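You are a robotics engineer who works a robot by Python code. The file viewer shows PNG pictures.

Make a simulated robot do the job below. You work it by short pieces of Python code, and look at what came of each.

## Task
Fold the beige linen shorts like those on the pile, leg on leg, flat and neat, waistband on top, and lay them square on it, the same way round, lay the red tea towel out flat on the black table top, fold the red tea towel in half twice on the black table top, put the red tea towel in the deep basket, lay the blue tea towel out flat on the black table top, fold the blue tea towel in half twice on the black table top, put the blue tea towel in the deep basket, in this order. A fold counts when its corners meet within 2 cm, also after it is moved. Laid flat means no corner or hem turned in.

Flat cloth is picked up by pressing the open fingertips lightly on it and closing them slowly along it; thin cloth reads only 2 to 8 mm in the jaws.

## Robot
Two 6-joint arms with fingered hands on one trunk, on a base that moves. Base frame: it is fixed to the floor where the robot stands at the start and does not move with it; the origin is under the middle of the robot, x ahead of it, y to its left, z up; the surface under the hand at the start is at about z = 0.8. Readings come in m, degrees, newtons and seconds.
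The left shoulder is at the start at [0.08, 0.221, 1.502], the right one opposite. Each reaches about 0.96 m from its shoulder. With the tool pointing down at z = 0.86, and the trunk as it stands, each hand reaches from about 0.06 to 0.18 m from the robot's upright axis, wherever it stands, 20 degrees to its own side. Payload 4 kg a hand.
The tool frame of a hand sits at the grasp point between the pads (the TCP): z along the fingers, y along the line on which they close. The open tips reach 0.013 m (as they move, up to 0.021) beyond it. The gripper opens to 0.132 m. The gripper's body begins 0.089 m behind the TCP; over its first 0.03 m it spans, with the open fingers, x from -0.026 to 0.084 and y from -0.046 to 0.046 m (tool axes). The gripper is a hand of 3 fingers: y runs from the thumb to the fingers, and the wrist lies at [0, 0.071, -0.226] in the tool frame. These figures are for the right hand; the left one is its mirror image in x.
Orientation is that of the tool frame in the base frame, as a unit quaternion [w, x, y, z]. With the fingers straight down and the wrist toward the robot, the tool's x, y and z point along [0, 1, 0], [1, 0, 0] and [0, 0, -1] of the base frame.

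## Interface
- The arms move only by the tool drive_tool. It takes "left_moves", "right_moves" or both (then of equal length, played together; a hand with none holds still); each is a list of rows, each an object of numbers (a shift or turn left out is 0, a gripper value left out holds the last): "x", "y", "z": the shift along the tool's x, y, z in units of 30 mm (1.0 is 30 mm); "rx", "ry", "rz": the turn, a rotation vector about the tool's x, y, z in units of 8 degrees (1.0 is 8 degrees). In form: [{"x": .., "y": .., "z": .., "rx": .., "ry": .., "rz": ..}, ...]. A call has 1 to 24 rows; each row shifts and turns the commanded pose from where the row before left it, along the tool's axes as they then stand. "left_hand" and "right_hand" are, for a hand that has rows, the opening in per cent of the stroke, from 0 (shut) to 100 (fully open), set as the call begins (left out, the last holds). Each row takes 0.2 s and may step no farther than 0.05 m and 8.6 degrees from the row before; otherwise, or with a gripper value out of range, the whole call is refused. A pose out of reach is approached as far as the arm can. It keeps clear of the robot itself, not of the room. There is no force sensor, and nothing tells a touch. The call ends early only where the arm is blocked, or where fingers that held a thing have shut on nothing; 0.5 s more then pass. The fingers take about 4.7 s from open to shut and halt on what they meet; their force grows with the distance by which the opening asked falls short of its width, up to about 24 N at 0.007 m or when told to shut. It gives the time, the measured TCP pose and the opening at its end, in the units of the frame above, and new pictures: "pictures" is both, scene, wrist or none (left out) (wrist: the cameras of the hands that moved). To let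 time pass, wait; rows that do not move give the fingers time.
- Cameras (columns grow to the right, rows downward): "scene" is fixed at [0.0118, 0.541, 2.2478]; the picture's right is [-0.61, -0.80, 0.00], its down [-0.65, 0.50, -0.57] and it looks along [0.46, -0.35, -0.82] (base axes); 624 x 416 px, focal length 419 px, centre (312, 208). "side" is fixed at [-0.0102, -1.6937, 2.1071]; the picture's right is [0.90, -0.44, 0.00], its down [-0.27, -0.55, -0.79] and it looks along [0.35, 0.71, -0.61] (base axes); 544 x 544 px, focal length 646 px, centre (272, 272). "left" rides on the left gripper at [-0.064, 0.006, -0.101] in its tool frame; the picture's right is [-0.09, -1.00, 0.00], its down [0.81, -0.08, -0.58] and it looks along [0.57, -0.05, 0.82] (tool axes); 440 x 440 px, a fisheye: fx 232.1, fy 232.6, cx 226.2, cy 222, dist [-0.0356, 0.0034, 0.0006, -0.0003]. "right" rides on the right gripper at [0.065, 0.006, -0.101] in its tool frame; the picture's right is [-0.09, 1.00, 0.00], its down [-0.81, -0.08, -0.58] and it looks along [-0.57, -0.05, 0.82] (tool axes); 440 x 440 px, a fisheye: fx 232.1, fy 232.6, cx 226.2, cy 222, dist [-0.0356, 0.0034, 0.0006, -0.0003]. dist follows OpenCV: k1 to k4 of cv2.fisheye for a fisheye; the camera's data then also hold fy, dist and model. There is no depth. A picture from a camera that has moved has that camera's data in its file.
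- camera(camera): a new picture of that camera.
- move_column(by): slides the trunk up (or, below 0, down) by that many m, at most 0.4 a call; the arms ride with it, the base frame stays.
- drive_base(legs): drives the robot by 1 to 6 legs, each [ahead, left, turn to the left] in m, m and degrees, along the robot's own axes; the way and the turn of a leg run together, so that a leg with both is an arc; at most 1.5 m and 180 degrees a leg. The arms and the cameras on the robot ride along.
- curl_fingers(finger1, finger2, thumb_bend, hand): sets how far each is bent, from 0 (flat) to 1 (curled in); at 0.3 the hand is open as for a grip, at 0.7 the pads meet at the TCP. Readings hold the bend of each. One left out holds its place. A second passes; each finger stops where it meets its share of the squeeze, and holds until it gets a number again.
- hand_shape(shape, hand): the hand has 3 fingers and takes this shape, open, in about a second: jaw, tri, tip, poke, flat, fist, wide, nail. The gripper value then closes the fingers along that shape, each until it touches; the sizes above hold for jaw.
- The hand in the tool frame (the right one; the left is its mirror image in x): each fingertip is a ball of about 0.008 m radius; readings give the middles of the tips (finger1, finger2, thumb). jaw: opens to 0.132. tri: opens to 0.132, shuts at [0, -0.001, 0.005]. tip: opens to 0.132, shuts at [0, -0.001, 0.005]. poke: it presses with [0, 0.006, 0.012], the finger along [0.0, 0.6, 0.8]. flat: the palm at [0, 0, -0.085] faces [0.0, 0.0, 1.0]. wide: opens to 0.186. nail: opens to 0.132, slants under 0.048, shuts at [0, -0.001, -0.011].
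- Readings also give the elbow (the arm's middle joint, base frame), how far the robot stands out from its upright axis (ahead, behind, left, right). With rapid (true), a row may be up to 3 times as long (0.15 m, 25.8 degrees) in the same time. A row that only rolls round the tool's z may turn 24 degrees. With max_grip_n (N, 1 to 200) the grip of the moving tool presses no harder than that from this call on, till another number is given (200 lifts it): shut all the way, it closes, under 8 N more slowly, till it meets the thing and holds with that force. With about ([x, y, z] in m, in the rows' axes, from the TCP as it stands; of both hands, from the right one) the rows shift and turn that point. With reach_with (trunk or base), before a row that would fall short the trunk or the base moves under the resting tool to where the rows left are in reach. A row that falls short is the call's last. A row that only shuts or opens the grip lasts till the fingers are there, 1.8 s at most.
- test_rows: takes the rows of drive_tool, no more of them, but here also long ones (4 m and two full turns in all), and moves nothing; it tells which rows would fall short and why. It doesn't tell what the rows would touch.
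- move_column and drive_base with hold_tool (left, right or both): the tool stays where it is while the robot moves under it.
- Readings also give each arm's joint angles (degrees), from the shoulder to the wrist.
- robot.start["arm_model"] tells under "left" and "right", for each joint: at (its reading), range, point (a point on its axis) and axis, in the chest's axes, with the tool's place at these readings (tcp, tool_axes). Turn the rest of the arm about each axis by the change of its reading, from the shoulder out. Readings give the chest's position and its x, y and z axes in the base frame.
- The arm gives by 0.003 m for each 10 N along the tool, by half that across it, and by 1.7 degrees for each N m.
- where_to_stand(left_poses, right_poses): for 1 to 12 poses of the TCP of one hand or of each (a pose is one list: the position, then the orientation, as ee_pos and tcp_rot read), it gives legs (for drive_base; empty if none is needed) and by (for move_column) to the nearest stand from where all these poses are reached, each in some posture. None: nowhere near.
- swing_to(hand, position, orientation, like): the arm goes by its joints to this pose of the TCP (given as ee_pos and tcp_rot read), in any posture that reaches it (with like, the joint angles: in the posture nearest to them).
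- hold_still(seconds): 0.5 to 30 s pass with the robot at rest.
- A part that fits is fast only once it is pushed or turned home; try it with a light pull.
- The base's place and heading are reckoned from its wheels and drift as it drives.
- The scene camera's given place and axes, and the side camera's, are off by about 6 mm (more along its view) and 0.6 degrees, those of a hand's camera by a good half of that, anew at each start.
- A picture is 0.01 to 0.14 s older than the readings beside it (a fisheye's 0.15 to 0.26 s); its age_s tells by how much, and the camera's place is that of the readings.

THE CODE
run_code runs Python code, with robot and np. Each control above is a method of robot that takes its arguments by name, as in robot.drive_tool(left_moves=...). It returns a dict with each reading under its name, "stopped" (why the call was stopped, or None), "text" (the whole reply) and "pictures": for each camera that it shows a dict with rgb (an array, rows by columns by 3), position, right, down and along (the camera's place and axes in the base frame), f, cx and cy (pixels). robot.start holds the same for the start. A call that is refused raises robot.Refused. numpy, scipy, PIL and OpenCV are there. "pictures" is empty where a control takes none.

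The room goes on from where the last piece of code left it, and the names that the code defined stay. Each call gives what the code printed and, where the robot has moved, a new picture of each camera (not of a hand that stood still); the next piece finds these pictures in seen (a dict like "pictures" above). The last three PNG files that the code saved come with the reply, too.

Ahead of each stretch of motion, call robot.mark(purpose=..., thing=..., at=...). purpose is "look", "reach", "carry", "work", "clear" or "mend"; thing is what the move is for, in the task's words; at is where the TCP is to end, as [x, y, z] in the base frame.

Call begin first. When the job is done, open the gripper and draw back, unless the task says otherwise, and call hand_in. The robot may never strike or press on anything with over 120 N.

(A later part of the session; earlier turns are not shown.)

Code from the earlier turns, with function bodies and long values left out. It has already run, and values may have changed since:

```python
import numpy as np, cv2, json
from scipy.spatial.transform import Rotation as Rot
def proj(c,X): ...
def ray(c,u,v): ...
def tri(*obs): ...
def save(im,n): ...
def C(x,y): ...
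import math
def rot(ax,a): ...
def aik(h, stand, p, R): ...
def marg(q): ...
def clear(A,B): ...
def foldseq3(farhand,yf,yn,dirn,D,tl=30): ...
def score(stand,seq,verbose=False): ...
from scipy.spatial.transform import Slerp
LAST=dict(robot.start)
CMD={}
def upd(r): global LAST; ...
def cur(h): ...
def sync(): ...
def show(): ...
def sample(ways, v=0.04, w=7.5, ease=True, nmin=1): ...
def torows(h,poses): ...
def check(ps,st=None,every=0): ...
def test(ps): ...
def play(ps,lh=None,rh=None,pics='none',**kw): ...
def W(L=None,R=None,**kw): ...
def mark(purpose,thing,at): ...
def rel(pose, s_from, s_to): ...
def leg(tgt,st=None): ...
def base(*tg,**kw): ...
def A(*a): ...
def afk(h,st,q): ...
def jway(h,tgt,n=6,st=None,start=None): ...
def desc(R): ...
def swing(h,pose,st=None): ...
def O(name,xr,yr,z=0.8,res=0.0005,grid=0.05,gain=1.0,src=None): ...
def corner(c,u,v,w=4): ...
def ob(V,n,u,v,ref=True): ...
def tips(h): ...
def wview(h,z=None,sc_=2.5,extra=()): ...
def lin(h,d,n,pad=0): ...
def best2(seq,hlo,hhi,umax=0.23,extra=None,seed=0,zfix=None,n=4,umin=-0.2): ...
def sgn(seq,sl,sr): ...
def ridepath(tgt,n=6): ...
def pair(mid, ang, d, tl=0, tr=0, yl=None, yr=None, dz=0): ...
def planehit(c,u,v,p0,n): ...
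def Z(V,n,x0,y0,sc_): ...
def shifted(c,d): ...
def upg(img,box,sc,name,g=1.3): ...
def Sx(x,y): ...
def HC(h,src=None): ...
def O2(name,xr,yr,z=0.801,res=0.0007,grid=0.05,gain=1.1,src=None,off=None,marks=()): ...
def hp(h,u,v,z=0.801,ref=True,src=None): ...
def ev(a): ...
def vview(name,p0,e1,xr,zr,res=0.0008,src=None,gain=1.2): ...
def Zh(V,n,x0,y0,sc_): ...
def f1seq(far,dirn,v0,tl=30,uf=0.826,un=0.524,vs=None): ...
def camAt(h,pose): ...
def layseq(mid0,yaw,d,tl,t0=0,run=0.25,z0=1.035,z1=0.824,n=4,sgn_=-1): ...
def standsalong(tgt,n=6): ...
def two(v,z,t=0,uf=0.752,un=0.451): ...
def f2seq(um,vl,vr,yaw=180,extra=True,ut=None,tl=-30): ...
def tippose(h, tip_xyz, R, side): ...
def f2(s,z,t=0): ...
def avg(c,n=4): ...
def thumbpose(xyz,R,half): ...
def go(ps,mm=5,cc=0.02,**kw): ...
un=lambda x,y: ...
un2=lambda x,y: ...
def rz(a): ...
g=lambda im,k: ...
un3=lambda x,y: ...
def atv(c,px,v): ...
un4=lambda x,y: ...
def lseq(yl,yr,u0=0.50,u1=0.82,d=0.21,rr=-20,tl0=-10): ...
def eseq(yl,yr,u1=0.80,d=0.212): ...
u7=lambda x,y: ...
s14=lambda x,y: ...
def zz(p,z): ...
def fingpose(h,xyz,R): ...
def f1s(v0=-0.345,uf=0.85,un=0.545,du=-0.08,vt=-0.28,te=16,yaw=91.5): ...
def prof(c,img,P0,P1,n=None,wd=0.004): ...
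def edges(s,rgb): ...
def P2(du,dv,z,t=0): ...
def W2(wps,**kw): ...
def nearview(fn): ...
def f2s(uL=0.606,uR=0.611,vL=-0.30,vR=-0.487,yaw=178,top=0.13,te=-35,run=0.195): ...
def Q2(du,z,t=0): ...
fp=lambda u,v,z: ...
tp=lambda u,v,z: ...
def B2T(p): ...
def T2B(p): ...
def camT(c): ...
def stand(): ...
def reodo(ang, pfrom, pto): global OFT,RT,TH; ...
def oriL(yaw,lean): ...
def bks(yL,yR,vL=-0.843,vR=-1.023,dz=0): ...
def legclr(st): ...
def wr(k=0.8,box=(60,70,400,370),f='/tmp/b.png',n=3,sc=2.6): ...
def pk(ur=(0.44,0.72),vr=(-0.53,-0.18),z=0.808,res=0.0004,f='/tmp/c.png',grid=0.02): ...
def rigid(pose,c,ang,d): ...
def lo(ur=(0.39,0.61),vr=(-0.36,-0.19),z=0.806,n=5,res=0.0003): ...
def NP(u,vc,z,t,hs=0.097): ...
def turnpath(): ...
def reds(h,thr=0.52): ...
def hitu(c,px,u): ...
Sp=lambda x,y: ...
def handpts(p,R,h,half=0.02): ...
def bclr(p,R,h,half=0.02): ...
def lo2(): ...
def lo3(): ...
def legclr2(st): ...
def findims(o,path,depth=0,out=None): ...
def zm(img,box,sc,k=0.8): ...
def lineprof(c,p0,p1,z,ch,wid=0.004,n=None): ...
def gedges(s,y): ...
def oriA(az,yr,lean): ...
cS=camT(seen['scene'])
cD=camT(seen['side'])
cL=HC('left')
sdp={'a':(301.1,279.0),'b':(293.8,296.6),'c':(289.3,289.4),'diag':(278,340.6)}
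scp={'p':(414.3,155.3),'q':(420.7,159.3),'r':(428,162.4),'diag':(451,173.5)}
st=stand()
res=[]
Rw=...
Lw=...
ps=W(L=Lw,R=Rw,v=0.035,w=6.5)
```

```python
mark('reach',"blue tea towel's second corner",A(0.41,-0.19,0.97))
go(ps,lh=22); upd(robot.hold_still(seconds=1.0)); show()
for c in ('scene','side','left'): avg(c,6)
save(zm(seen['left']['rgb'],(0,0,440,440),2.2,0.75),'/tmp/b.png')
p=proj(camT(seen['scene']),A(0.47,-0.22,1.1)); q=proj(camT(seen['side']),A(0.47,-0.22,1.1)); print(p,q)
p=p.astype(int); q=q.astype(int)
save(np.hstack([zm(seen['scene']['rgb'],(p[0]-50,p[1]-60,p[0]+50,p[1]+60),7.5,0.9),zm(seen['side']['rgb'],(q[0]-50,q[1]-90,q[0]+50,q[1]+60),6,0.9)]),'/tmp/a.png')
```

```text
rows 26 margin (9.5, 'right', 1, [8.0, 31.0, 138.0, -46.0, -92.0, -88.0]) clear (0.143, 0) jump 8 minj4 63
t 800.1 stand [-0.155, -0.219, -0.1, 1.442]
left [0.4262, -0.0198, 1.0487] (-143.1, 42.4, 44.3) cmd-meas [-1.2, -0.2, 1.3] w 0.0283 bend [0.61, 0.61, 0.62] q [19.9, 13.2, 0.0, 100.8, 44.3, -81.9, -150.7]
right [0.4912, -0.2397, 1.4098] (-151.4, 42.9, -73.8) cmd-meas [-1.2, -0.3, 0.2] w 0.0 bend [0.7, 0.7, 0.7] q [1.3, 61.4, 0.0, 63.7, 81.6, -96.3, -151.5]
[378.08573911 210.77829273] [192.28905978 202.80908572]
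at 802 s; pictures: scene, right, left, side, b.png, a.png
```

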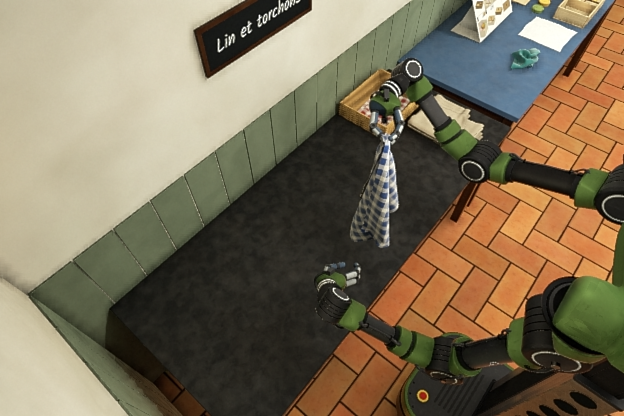

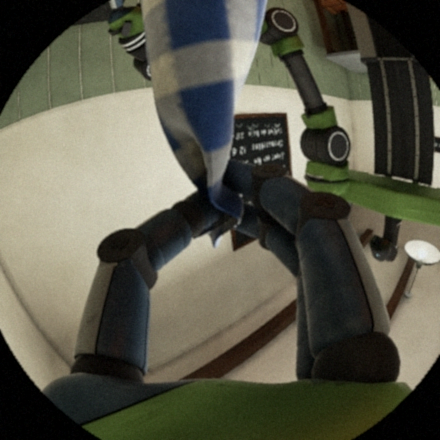

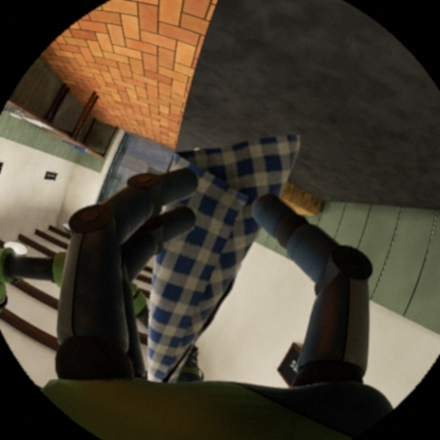

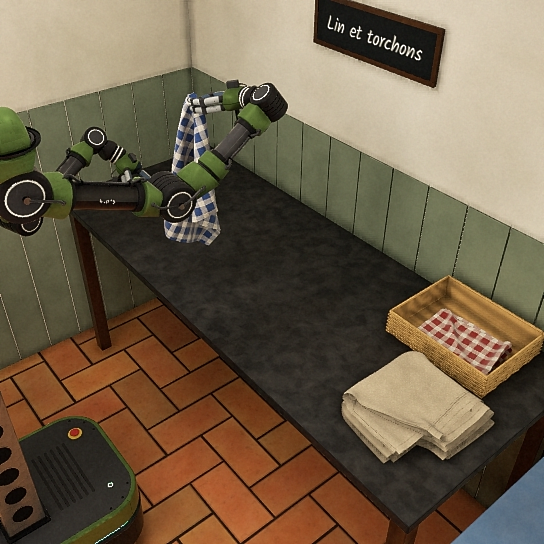

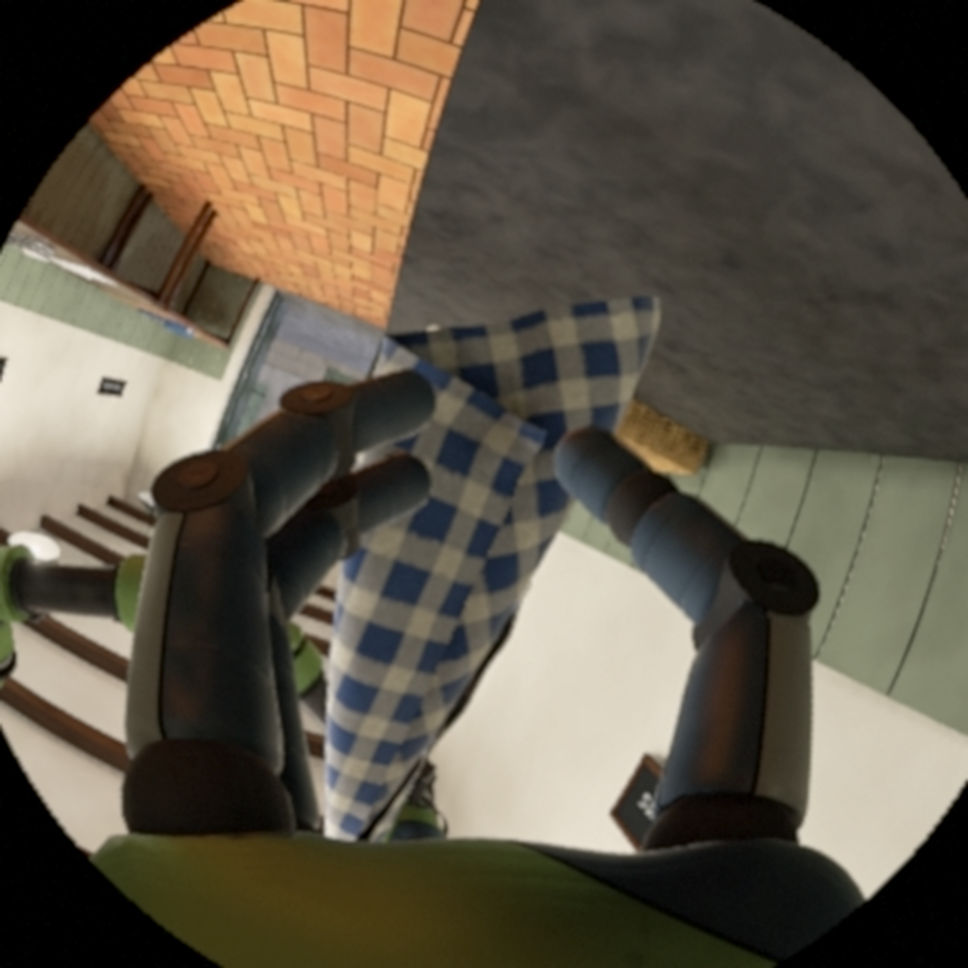

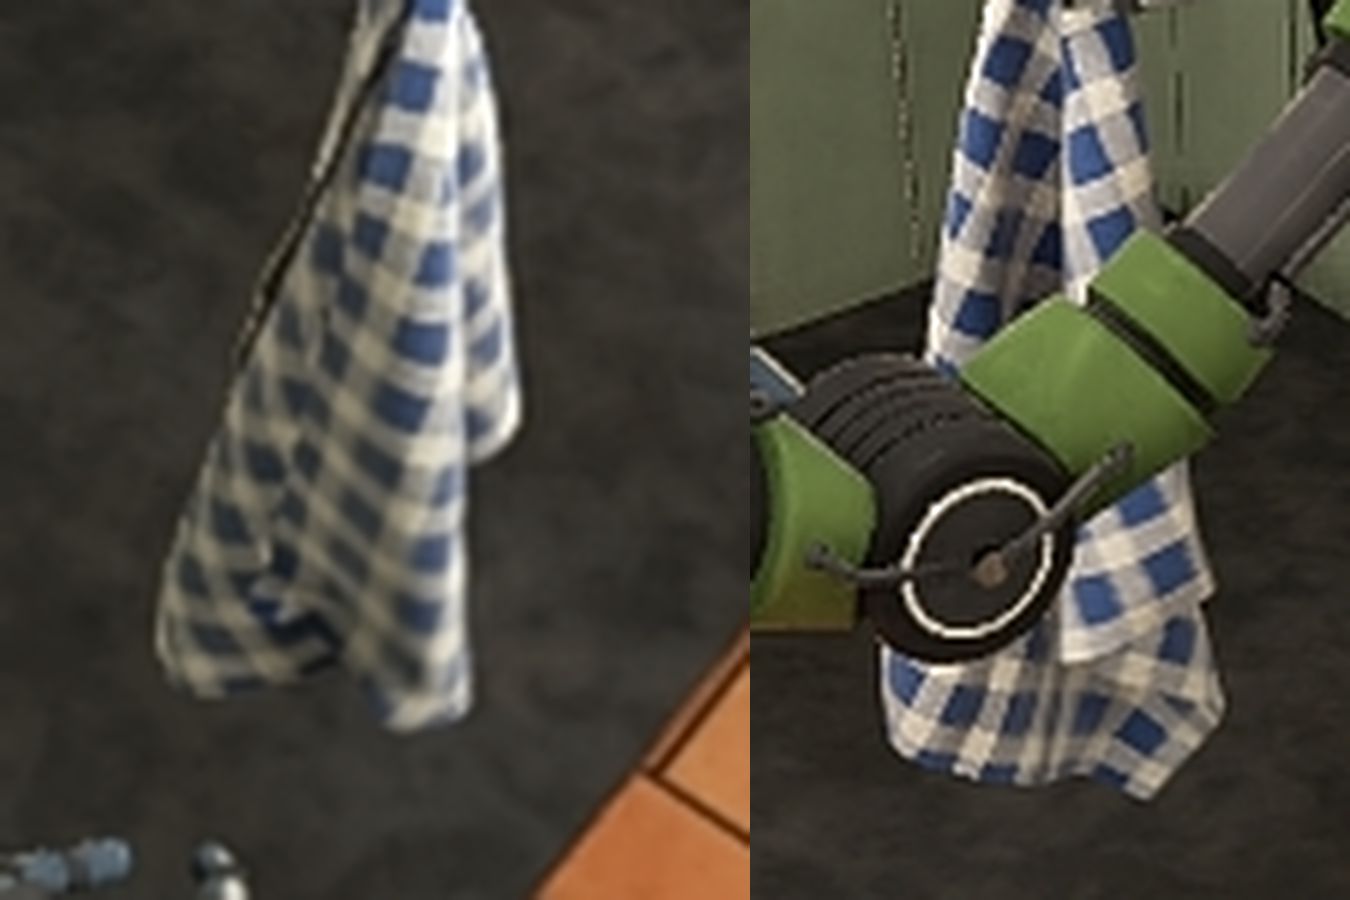

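```python
cS=camT(seen['scene']); cD=camT(seen['side']); cL=HC('left')
print('tips scene',proj(cS,np.array(tips('left'))).round(1),'obs thumb',(328+118/7.5,150+858/7.5),'f',(328+210/7.5,150+858/7.5))
print('right tcp',proj(cS,cur('right')[0]),proj(cD,cur('right')[0]))
print('corner',tri((cL,247.7,196.4),(cS,364,228)))
print('fold',tri((cL,175,153),(cS,381.3,246.7)))
print('diag',tri((cL,298,135),(cS,328+195/7.5,150+695/7.5)),tri((cL,298,135),(cD,142+(1148-750)/6,112+798/6)))
save(cv2.rotate(zm(avg('left',10)['rgb'],(150,120,320,340),5,0.7),cv2.ROTATE_180),'/tmp/b.png')
save(zm(avg('scene',12)['rgb'],(335,195,400,290),11,0.8),'/tmp/a.png')
```

```text
tips scene [[357.9 271.6]
 [358.6 264.8]
 [345.1 264.6]] obs thumb (343.73333333333335, 264.4) f (356.0, 264.4)
right tcp [390.39921284 138.56150771] [194.27897951 103.89007422]
corner (array([ 0.49183902, -0.18309263,  1.01589743]), [0.0013, 0.0013])
fold (array([ 0.39594337, -0.16381099,  1.00719319]), [0.008, 0.008])
diag (array([ 0.51659831, -0.16499462,  0.91329748]), [0.0058, 0.0058]) (array([ 0.53472044, -0.1880991 ,  0.90014702]), [0.0006, 0.0006])
at 802 s; pictures: b.png, a.png
```

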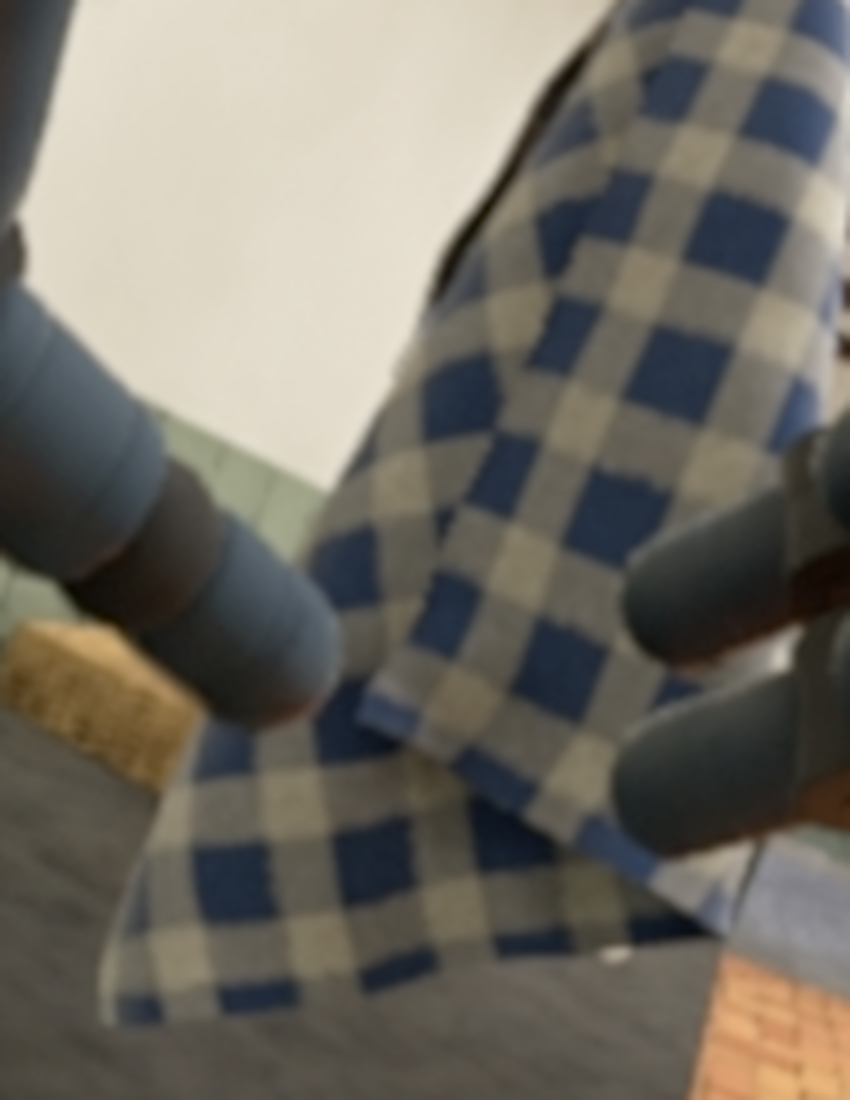

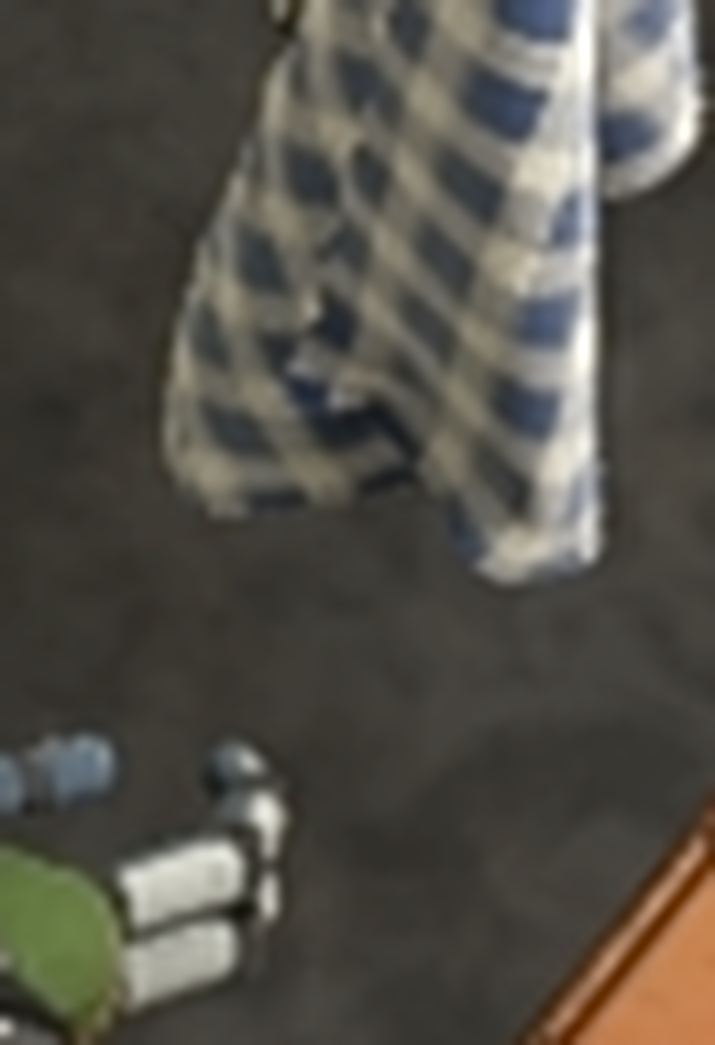

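```python
cL0=HC('left'); cS0=camT(seen['scene']); L_b0=dict(seen['left'])
st=stand(); nF=A(0.10,0.995,0); eF=A(0.995,-0.10,0); zh=A(0,0,1)
def hookR(a,b,roll=0):
    d=-math.cos(math.radians(b))*eF+math.sin(math.radians(b))*zh
    z=-math.cos(math.radians(a))*nF+math.sin(math.radians(a))*d
    y=math.sin(math.radians(a))*nF+math.cos(math.radians(a))*d
    return np.c_[np.cross(y,z),y,z]@rot('y',roll)
for pc in (A(0.48,-0.19,1.03),A(0.42,-0.20,1.08)):
  print(pc)
  for b in (0,30,45,60,90):
    for a in (20,30,40,50):
        best=max([(round(min(marg(q),q[2]-20),0),r_,q.round(0).tolist(),pt[2].round(2).tolist()) for r_ in range(-50,51,10) for q,pt in [aik('left',st,pc,hookR(a,b,r_))] if q[5]<0] or [(-99,)])
        print(b,a,best)
```

```text
[ 0.48 -0.19  1.03]
0 20 (-99,)
0 30 (-99,)
0 40 (np.float64(-68.0), 50, [-4.0, 39.0, -48.0, 125.0, -104.0, -179.0], [0.53, -0.04, 0.86])
0 50 (np.float64(-77.0), 40, [-3.0, 43.0, -57.0, 113.0, -110.0, -180.0], [0.58, -0.03, 0.88])
30 20 (-2.0, -20, [3.0, 45.0, 31.0, 67.0, -82.0, -174.0], [0.55, 0.03, 1.09])
30 30 (np.float64(-22.0), 50, [-3.0, 34.0, -2.0, 128.0, -82.0, -164.0], [0.42, -0.02, 0.87])
30 40 (np.float64(-35.0), 50, [-3.0, 34.0, -15.0, 126.0, -89.0, -158.0], [0.44, -0.03, 0.86])
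30 50 (np.float64(-47.0), 50, [-4.0, 35.0, -27.0, 125.0, -95.0, -152.0], [0.47, -0.04, 0.85])
45 20 (31.0, 50, [-2.0, 15.0, 51.0, 118.0, -55.0, -141.0], [0.36, -0.02, 0.92])
45 30 (np.float64(13.0), 50, [-2.0, 24.0, 33.0, 122.0, -67.0, -144.0], [0.38, -0.02, 0.9])
45 40 (np.float64(-14.0), 50, [-3.0, 33.0, 6.0, 125.0, -80.0, -147.0], [0.4, -0.02, 0.88])
45 50 (np.float64(-27.0), 50, [-4.0, 33.0, -7.0, 125.0, -88.0, -142.0], [0.42, -0.04, 0.86])
60 20 (np.float64(48.0), 50, [-2.0, 7.0, 68.0, 97.0, -47.0, -111.0], [0.34, -0.01, 0.96])
60 30 (np.float64(38.0), 50, [-2.0, 12.0, 58.0, 107.0, -55.0, -115.0], [0.35, -0.02, 0.93])
60 40 (np.float64(25.0), 50, [-3.0, 17.0, 45.0, 115.0, -65.0, -119.0], [0.37, -0.02, 0.91])
60 50 (np.float64(4.0), 50, [-4.0, 27.0, 24.0, 123.0, -77.0, -126.0], [0.38, -0.03, 0.89])
90 20 (57.0, 50, [-2.0, 2.0, 90.0, 58.0, -58.0, -53.0], [0.32, -0.01, 1.05])
90 30 (59.0, 50, [-2.0, 2.0, 85.0, 70.0, -56.0, -57.0], [0.32, -0.01, 1.02])
90 40 (np.float64(59.0), 50, [-3.0, 3.0, 79.0, 83.0, -56.0, -62.0], [0.32, -0.02, 0.99])
90 50 (np.float64(53.0), 50, [-4.0, 4.0, 73.0, 96.0, -56.0, -68.0], [0.32, -0.03, 0.96])
[ 0.42 -0.2   1.08]
0 20 (-3.0, -30, [1.0, 22.0, 87.0, 63.0, -83.0, -175.0], [0.44, 0.01, 1.19])
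0 30 (-99,)
0 40 (np.float64(-29.0), 50, [-5.0, 39.0, -9.0, 126.0, -103.0, -180.0], [0.47, -0.05, 0.91])
0 50 (np.float64(-39.0), 50, [-6.0, 40.0, -19.0, 122.0, -108.0, -174.0], [0.5, -0.06, 0.91])
30 20 (23.0, 30, [1.0, 14.0, 64.0, 104.0, -69.0, -149.0], [0.39, 0.01, 0.98])
30 30 (23.0, 50, [-4.0, 14.0, 53.0, 125.0, -69.0, -149.0], [0.36, -0.03, 0.92])
30 40 (np.float64(18.0), 50, [-5.0, 22.0, 38.0, 126.0, -80.0, -149.0], [0.38, -0.04, 0.91])
30 50 (np.float64(-9.0), 50, [-6.0, 34.0, 11.0, 126.0, -95.0, -154.0], [0.41, -0.05, 0.9])
45 20 (46.0, 40, [-1.0, 5.0, 76.0, 101.0, -57.0, -126.0], [0.33, -0.0, 0.98])
45 30 (45.0, 50, [-4.0, 5.0, 70.0, 115.0, -57.0, -127.0], [0.32, -0.03, 0.95])
45 40 (np.float64(40.0), 50, [-5.0, 10.0, 60.0, 120.0, -67.0, -128.0], [0.34, -0.03, 0.93])
45 50 (np.float64(28.0), 50, [-6.0, 16.0, 48.0, 124.0, -77.0, -129.0], [0.36, -0.05, 0.91])
60 20 (59.0, 40, [-0.0, 0.0, 86.0, 85.0, -56.0, -101.0], [0.31, -0.0, 1.01])
60 30 (np.float64(63.0), 50, [-4.0, -1.0, 83.0, 99.0, -51.0, -101.0], [0.29, -0.03, 0.98])
60 40 (55.0, 50, [-5.0, 2.0, 75.0, 109.0, -57.0, -105.0], [0.31, -0.03, 0.96])
60 50 (47.0, 50, [-6.0, 6.0, 67.0, 117.0, -65.0, -107.0], [0.32, -0.04, 0.94])
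90 20 (45.0, 40, [-0.0, -3.0, 102.0, 61.0, -70.0, -56.0], [0.29, 0.0, 1.09])
90 30 (48.0, 40, [-0.0, -3.0, 97.0, 72.0, -67.0, -59.0], [0.29, -0.0, 1.05])
90 40 (51.0, 40, [-1.0, -2.0, 91.0, 84.0, -64.0, -64.0], [0.29, -0.01, 1.02])
90 50 (53.0, 50, [-6.0, -7.0, 94.0, 90.0, -53.0, -56.0], [0.26, -0.04, 1.01])
at 802 s; pictures: none, as the robot has not moved
```

```python
dR=A(-0.025,0,0.07)
Rn=(CMD['right'][0]+dR,CMD['right'][1]); print(aik('right',st,*Rn)[0].round(0))
pc=A(0.472,-0.198,1.035)+dR
for b,a,r_ in ((75,40,10),(75,40,20),(65,40,15),(60,35,15),(60,40,20),(80,45,15)):
    Rb=hookR(a,b,r_); q,pt=aik('left',st,pc,Rb); q2,_=aik('left',st,pc-0.06*Rb[:,2]-A(0,0,0.01),Rb)
    print(b,a,r_,q.round(0),q2.round(0),'wrist',pt[2].round(3),'cam',(pc+Rb@A(-0.064,0.006,-0.101)-dR).round(3),'z',Rb[:,2].round(2),'y',Rb[:,1].round(2))
```

```text
[   1.   64.   69.   83.  -98. -143.]
75 40 10 [   2.   26.   50.   92.  -91. -112.] [   7.   39.   17.   89.  -95. -132.] wrist [0.454 0.018 1.009] cam [ 0.415 -0.12   0.964] z [-0.07 -0.75  0.66] y [-0.13  0.66  0.74]
75 40 20 [   2.   18.   62.   94.  -83. -102.] [   7.   22.   47.   93.  -88. -113.] wrist [0.415 0.015 1.005] cam [ 0.398 -0.13   0.97 ] z [ 0.1  -0.73  0.67] y [-0.13  0.66  0.74]
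65 40 15 [   2.   26.   48.   95.  -88. -120.] [   6.   40.   12.   93.  -93. -141.] wrist [0.452 0.015 1.002] cam [ 0.419 -0.126  0.955] z [-0.1  -0.73  0.67] y [-0.26  0.67  0.69]
60 35 15 [   2.   25.   53.   92.  -85. -123.] [   7.   35.   27.   91.  -91. -138.] wrist [0.452 0.022 1.017] cam [ 0.424 -0.123  0.955] z [-0.13 -0.78  0.61] y [-0.35  0.61  0.71]
60 40 20 [   1.   25.   50.   98.  -85. -122.] [   6.   39.   13.   97.  -92. -143.] wrist [0.442 0.012 0.995] cam [ 0.417 -0.132  0.951] z [-0.08 -0.72  0.69] y [-0.32  0.68  0.66]
80 45 15 [   1.   22.   54.   97.  -88. -104.] [   6.   29.   33.   95.  -94. -118.] wrist [0.428 0.009 0.992] cam [ 0.401 -0.129  0.968] z [ 0.07 -0.69  0.72] y [-0.05  0.72  0.7 ]
at 802 s; pictures: none, as the robot has not moved
```

```python
Rb=hookR(40,72,20)
pre=pc-0.07*Rb[:,2]-A(0,0,0.008)
sl=Slerp([0,1],Rot.from_matrix([CMD['left'][1],Rb]))
ps=W(L=[(A(0.43,-0.075,1.045),sl(0.55).as_matrix()),(pre,Rb)],R=[(CMD['right'][0]+dR*0.7,CMD['right'][1]),Rn],v=0.02,w=7)
check(ps,every=3)
go(ps,lh=32); upd(robot.hold_still(seconds=0.8)); show()
for c in ('scene','side','left'): avg(c,8)
save(zm(seen['left']['rgb'],(0,0,440,440),2.2,0.7),'/tmp/b.png')
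save(zm(seen['scene']['rgb'],(335,190,405,290),10,0.8),'/tmp/a.png')
```

```text
0 {'left': [20.0, 14.0, 98.0, 46.0, -83.0, -150.0], 'right': [1.0, 61.0, 63.0, 82.0, -97.0, -152.0]} 0.302
3 {'left': [20.0, 17.0, 86.0, 54.0, -87.0, -142.0], 'right': [1.0, 62.0, 66.0, 82.0, -97.0, -149.0]} 0.302
6 {'left': [19.0, 20.0, 73.0, 63.0, -89.0, -135.0], 'right': [1.0, 63.0, 67.0, 82.0, -97.0, -147.0]} 0.302
9 {'left': [16.0, 22.0, 61.0, 73.0, -90.0, -129.0], 'right': [1.0, 64.0, 68.0, 83.0, -98.0, -145.0]} 0.302
12 {'left': [12.0, 24.0, 49.0, 85.0, -90.0, -123.0], 'right': [1.0, 64.0, 69.0, 83.0, -98.0, -143.0]} 0.302
15 {'left': [7.0, 25.0, 41.0, 94.0, -90.0, -119.0], 'right': [1.0, 64.0, 69.0, 83.0, -98.0, -143.0]} 0.302
rows 16 margin (17.1, 'right', 14, [1.0, 64.0, 69.0, 83.0, -98.0, -143.0]) clear (0.302, 0) jump 4 minj4 41
rows 16 margin (17.1, 'right', 14, [1.0, 64.0, 69.0, 83.0, -98.0, -143.0]) clear (0.302, 0) jump 4 minj4 41
t 806.8 stand [-0.155, -0.219, -0.1, 1.442]
left [0.4433, -0.1472, 1.0487] (-80.7, 132.8, -3.1) cmd-meas [-1.0, 0.3, 0.7] w 0.041 bend [0.57, 0.57, 0.58] q [7.2, 25.0, 0.0, 41.9, 93.5, -89.4, -118.0]
right [0.4665, -0.2403, 1.4793] (-151.4, 42.9, -73.8) cmd-meas [-1.5, 0.3, 0.7] w 0.0 bend [0.7, 0.7, 0.7] q [1.4, 64.6, 0.0, 70.4, 82.9, -97.7, -141.6]
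at 807 s; pictures: scene, right, left, side, b.png, a.png
```

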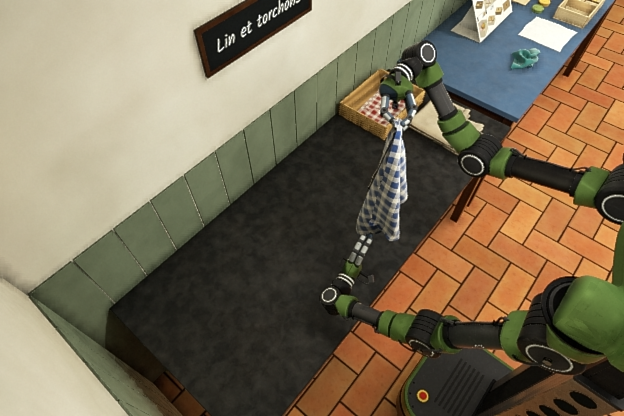

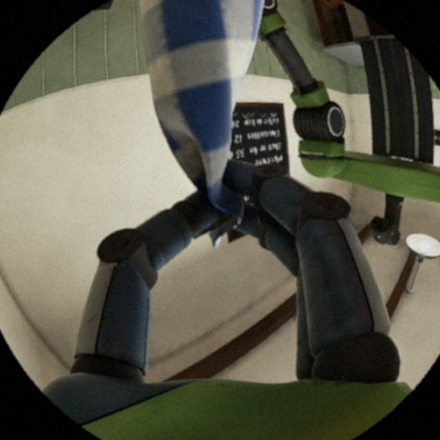

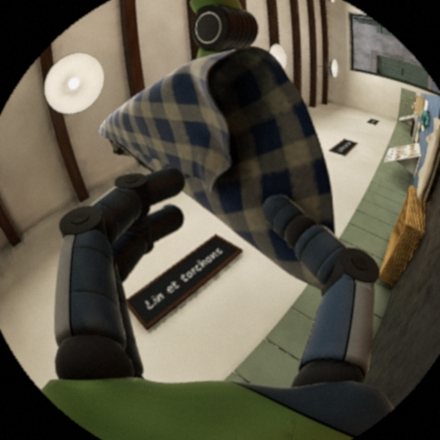

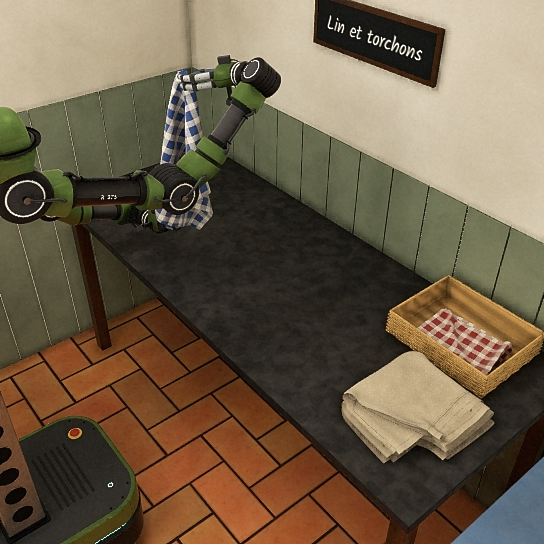

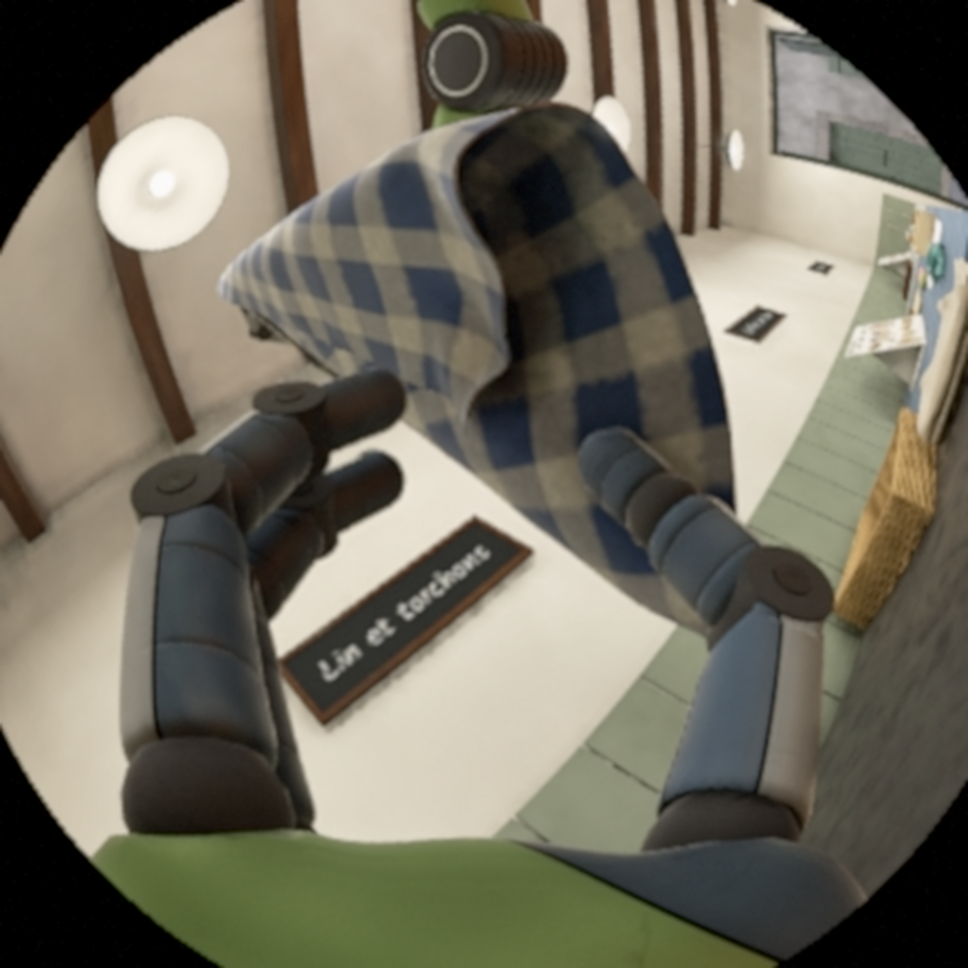

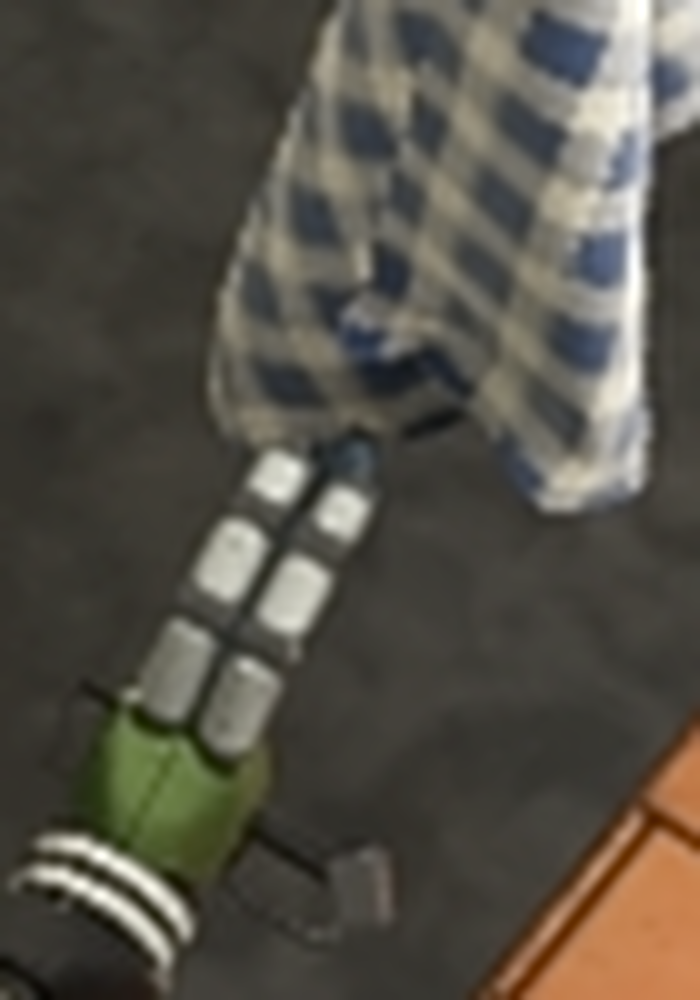

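```python
cL1=HC('left'); cS=camT(seen['scene'])
cLs=dict(cL0); cLs['position']=cL0['position']+A(-0.0247,-0.0006,0.0695)
save(zm(seen['left']['rgb'],(150,40,290,230),6,0.6),'/tmp/b.png')
X,e=tri((cLs,247.9,195.1),(cL1,213.6,186.4)); print('corner',X.round(3),e, proj(cS,X).round(1), (335+34.2,190+33.5))
X2,e=tri((cL1,213.6,186.4),(cS,369.2,223.5)); print('corner l+s',X2.round(3),e)
Tp,TR=cur('left'); print('tool',(TR.T@(X-Tp)).round(3))
# epipolar: hem points from view 0 into view 1
im=zm(seen['left']['rgb'],(150,40,290,230),6,0.6).copy()
for k,(px,col) in enumerate([((247.9,195.1),(255,0,0)),((238.5,191.1),(0,255,0)),((229.1,186.5),(255,255,0)),((215.5,177.1),(0,255,255)),((204.5,171.1),(255,0,255)),((236.5,210.5),(255,128,0)),((232.1,225.5),(255,255,255))]):
    d=ray(cLs,*px)
    for t in np.arange(0.24,0.34,0.01):
        q=proj(cL1,cLs['position']+d*t); cv2.circle(im,(int((q[0]-150+0.5)*6),int((q[1]-40+0.5)*6)),5 if abs(t-0.30)<1e-6 else 2,col,-1)
save(im,'/tmp/b.png')
```

```text
corner [ 0.461 -0.175  1.087] [0.0039, 0.0039] [371.9 223.1] (369.2, 223.5)
corner l+s [ 0.462 -0.172  1.086] [0.0062, 0.0062]
tool [0.016 0.006 0.047]
at 807 s; pictures: b.png
```

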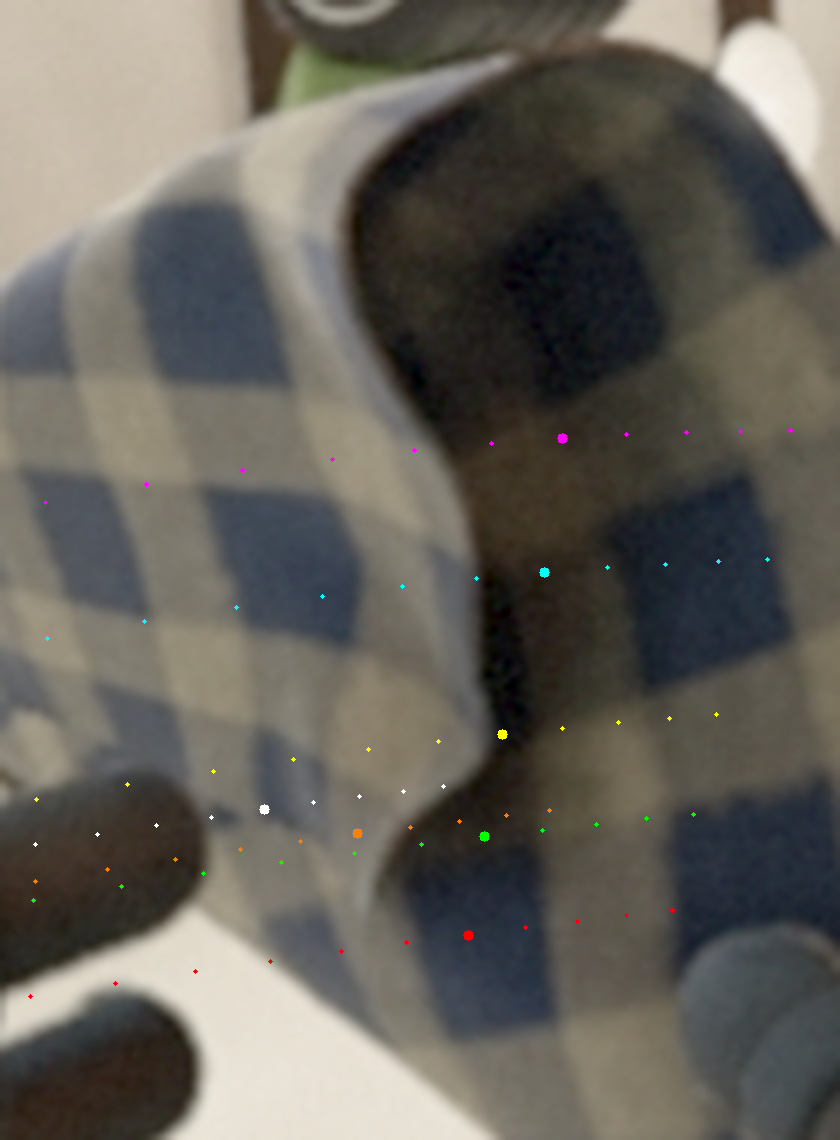

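```python
PT={}
for nm,p0,p1 in (('corner',(247.9,195.1),(211,191)),('hem3',(229.1,186.5),(231,156)),('hem5',(215.5,177.1),(228,131)),('cell',(227.1,199.5),(215,160)),('B27',(236.5,210.5),(204,176)),('B50',(232.1,225.5),(191,174)),('blue11',(208,206),(197,134)),('cone',(243,163),(259,138))):
    X,e=tri((cLs,*p0),(cL1,*p1)); d=ray(cL1,*p1); X=cL1['position']+d*((X-cL1['position'])@d); PT[nm]=X
    print(nm,X.round(3),e,'tool',(TR.T@(X-Tp)).round(3))
print(np.round(tips('left'),3), TR.round(2))
```

```text
corner [ 0.46  -0.173  1.087] [0.0023, 0.0023] tool [0.015 0.008 0.046]
hem3 [ 0.439 -0.192  1.084] [0.0022, 0.0022] tool [-0.009 -0.004  0.056]
hem5 [ 0.418 -0.187  1.08 ] [0.0017, 0.0017] tool [-0.029  0.     0.048]
cell [ 0.445 -0.191  1.099] [0.0007, 0.0007] tool [-0.001  0.008  0.066]
B27 [ 0.459 -0.185  1.108] [0.0013, 0.0013] tool [0.014 0.016 0.07 ]
B50 [ 0.463 -0.187  1.128] [0.0003, 0.0003] tool [0.02  0.028 0.084]
blue11 [ 0.426 -0.19   1.116] [0.0003, 0.0003] tool [-0.019  0.024  0.076]
cone [ 0.418 -0.186  1.054] [0.0144, 0.0144] tool [-0.031 -0.017  0.03 ]
[[ 0.427 -0.133  1.072]
 [ 0.451 -0.13   1.074]
 [ 0.448 -0.17   1.03 ]] [[ 0.98 -0.17  0.06]
 [ 0.16  0.66 -0.73]
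 [ 0.08  0.73  0.68]]
at 807 s; pictures: none, as the robot has not moved
```

```python
tg=A(0.4435,-0.189,1.106)+(CMD['left'][0]-cur('left')[0])
go(W(L=[(tg,Rb)],v=0.014)); upd(robot.hold_still(seconds=0.5)); show()
avg('left',8)
save(zm(seen['left']['rgb'],(80,20,380,320),3.3,0.6),'/tmp/b.png')
save(zm(avg('scene',8)['rgb'],(335,190,405,290),10,0.8),'/tmp/a.png')
```

```text
rows 7 margin (25.8, 'left', 0, [7.0, 24.0, 43.0, 94.0, -89.0, -117.0]) clear (0.266, 6) jump 4 minj4 43
t 809.2 stand [-0.155, -0.219, -0.1, 1.442]
left [0.4431, -0.1892, 1.1069] (-80.6, 132.7, -3.1) cmd-meas [-0.5, 0.4, -0.2] w 0.041 bend [0.57, 0.57, 0.58] q [2.4, 18.9, 0.0, 61.9, 94.0, -83.8, -104.4]
right [0.4665, -0.2404, 1.4793] (-151.4, 42.9, -73.8) cmd-meas [-1.5, 0.4, 0.7] w 0.0 bend [0.7, 0.7, 0.7] q [1.4, 64.6, 0.0, 70.4, 82.9, -97.7, -141.7]
at 810 s; pictures: scene, left, side, b.png, a.png
```

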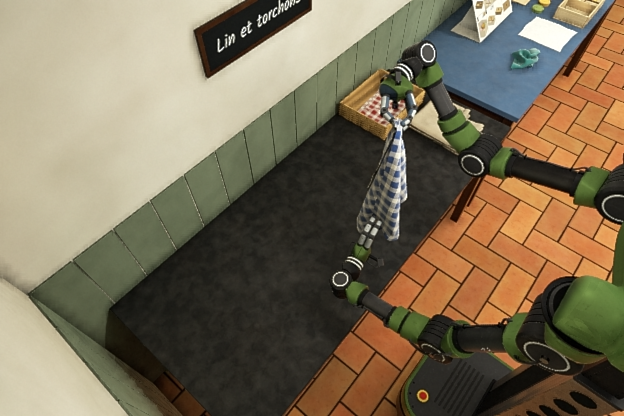

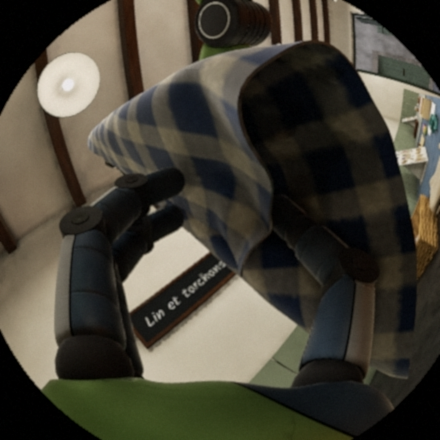

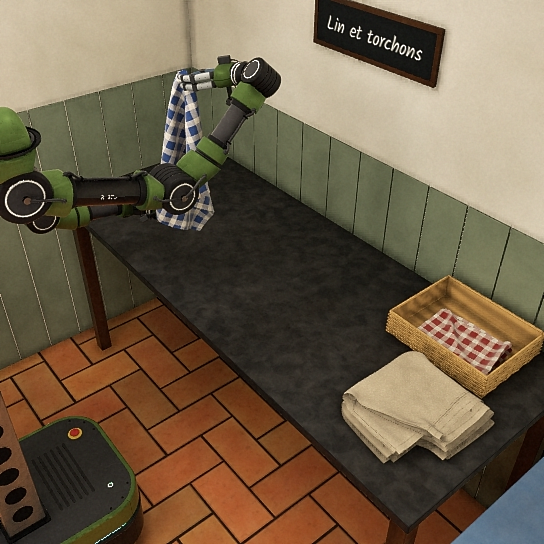

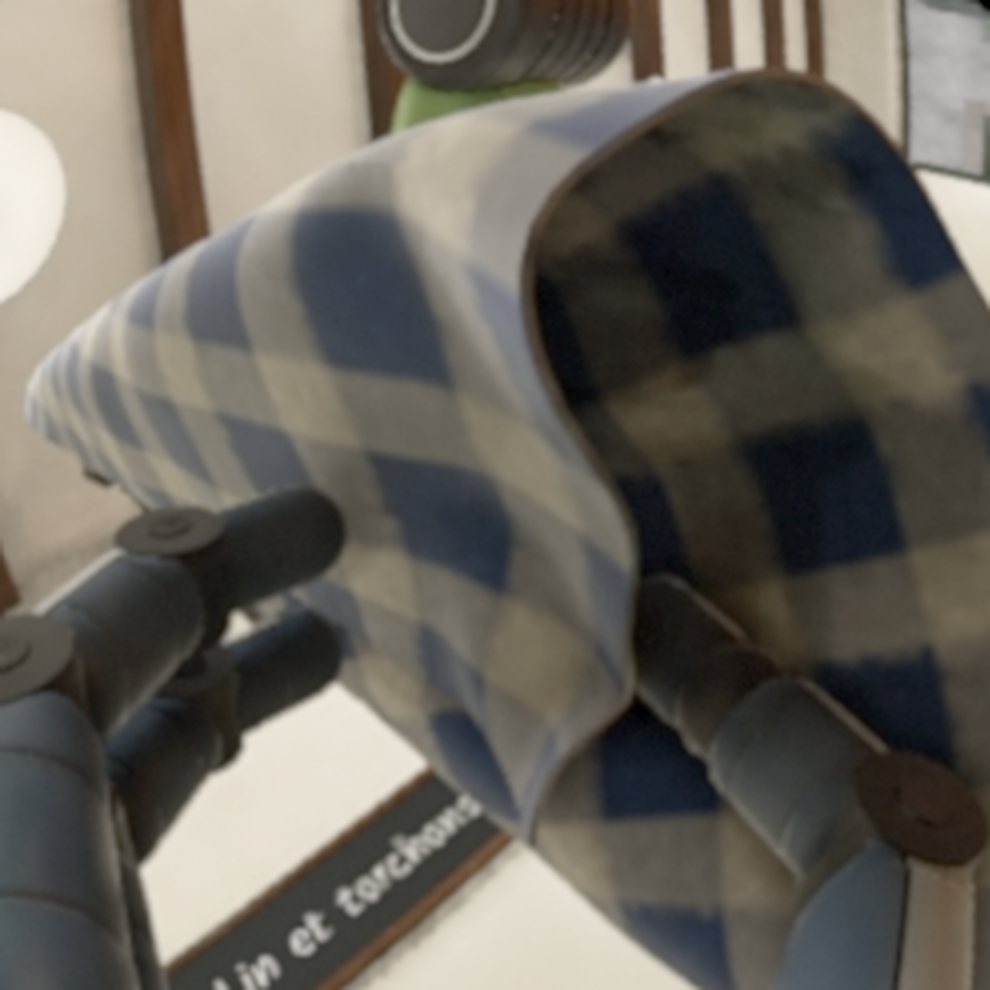

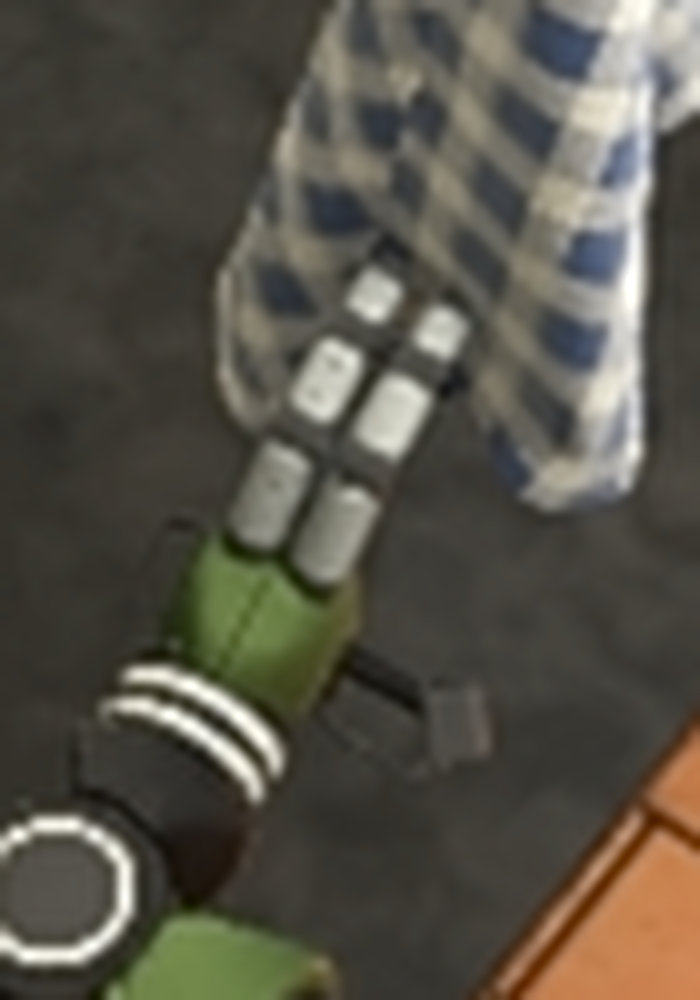

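```python
mark('work',"pinch the blue tea towel's second corner",A(0.443,-0.189,1.112))
go({'left':lin('left',(0.001,-0.001,0.005),3,6)},lh=0,max_grip_n=14); show(); print(LAST['left_fingertips'])
avg('left',8)
save(zm(seen['left']['rgb'],(80,20,380,320),3.3,0.6),'/tmp/b.png')
```

```text
rows 9 margin (31.1, 'left', 0, [3.0, 19.0, 61.0, 95.0, -84.0, -105.0]) clear (0.263, 8) jump 0 minj4 61
t 811.9 stand [-0.155, -0.219, -0.1, 1.442]
left [0.4444, -0.1902, 1.1114] (-80.6, 132.7, -3.1) cmd-meas [-0.8, 0.5, 0.3] w 0.0 bend [0.7, 0.71, 0.7] q [2.2, 18.8, 0.0, 62.7, 94.0, -83.6, -103.6]
right [0.4666, -0.2404, 1.4793] (-151.4, 42.9, -73.8) cmd-meas [-1.6, 0.4, 0.7] w 0.0 bend [0.7, 0.7, 0.7] q [1.4, 64.6, 0.0, 70.4, 82.9, -97.7, -141.7]
[[-0.012, 0.0066, 0.006], [0.0116, 0.0051, 0.0072], [-0.0005, -0.0056, 0.005]]
at 813 s; pictures: scene, left, side, b.png
```

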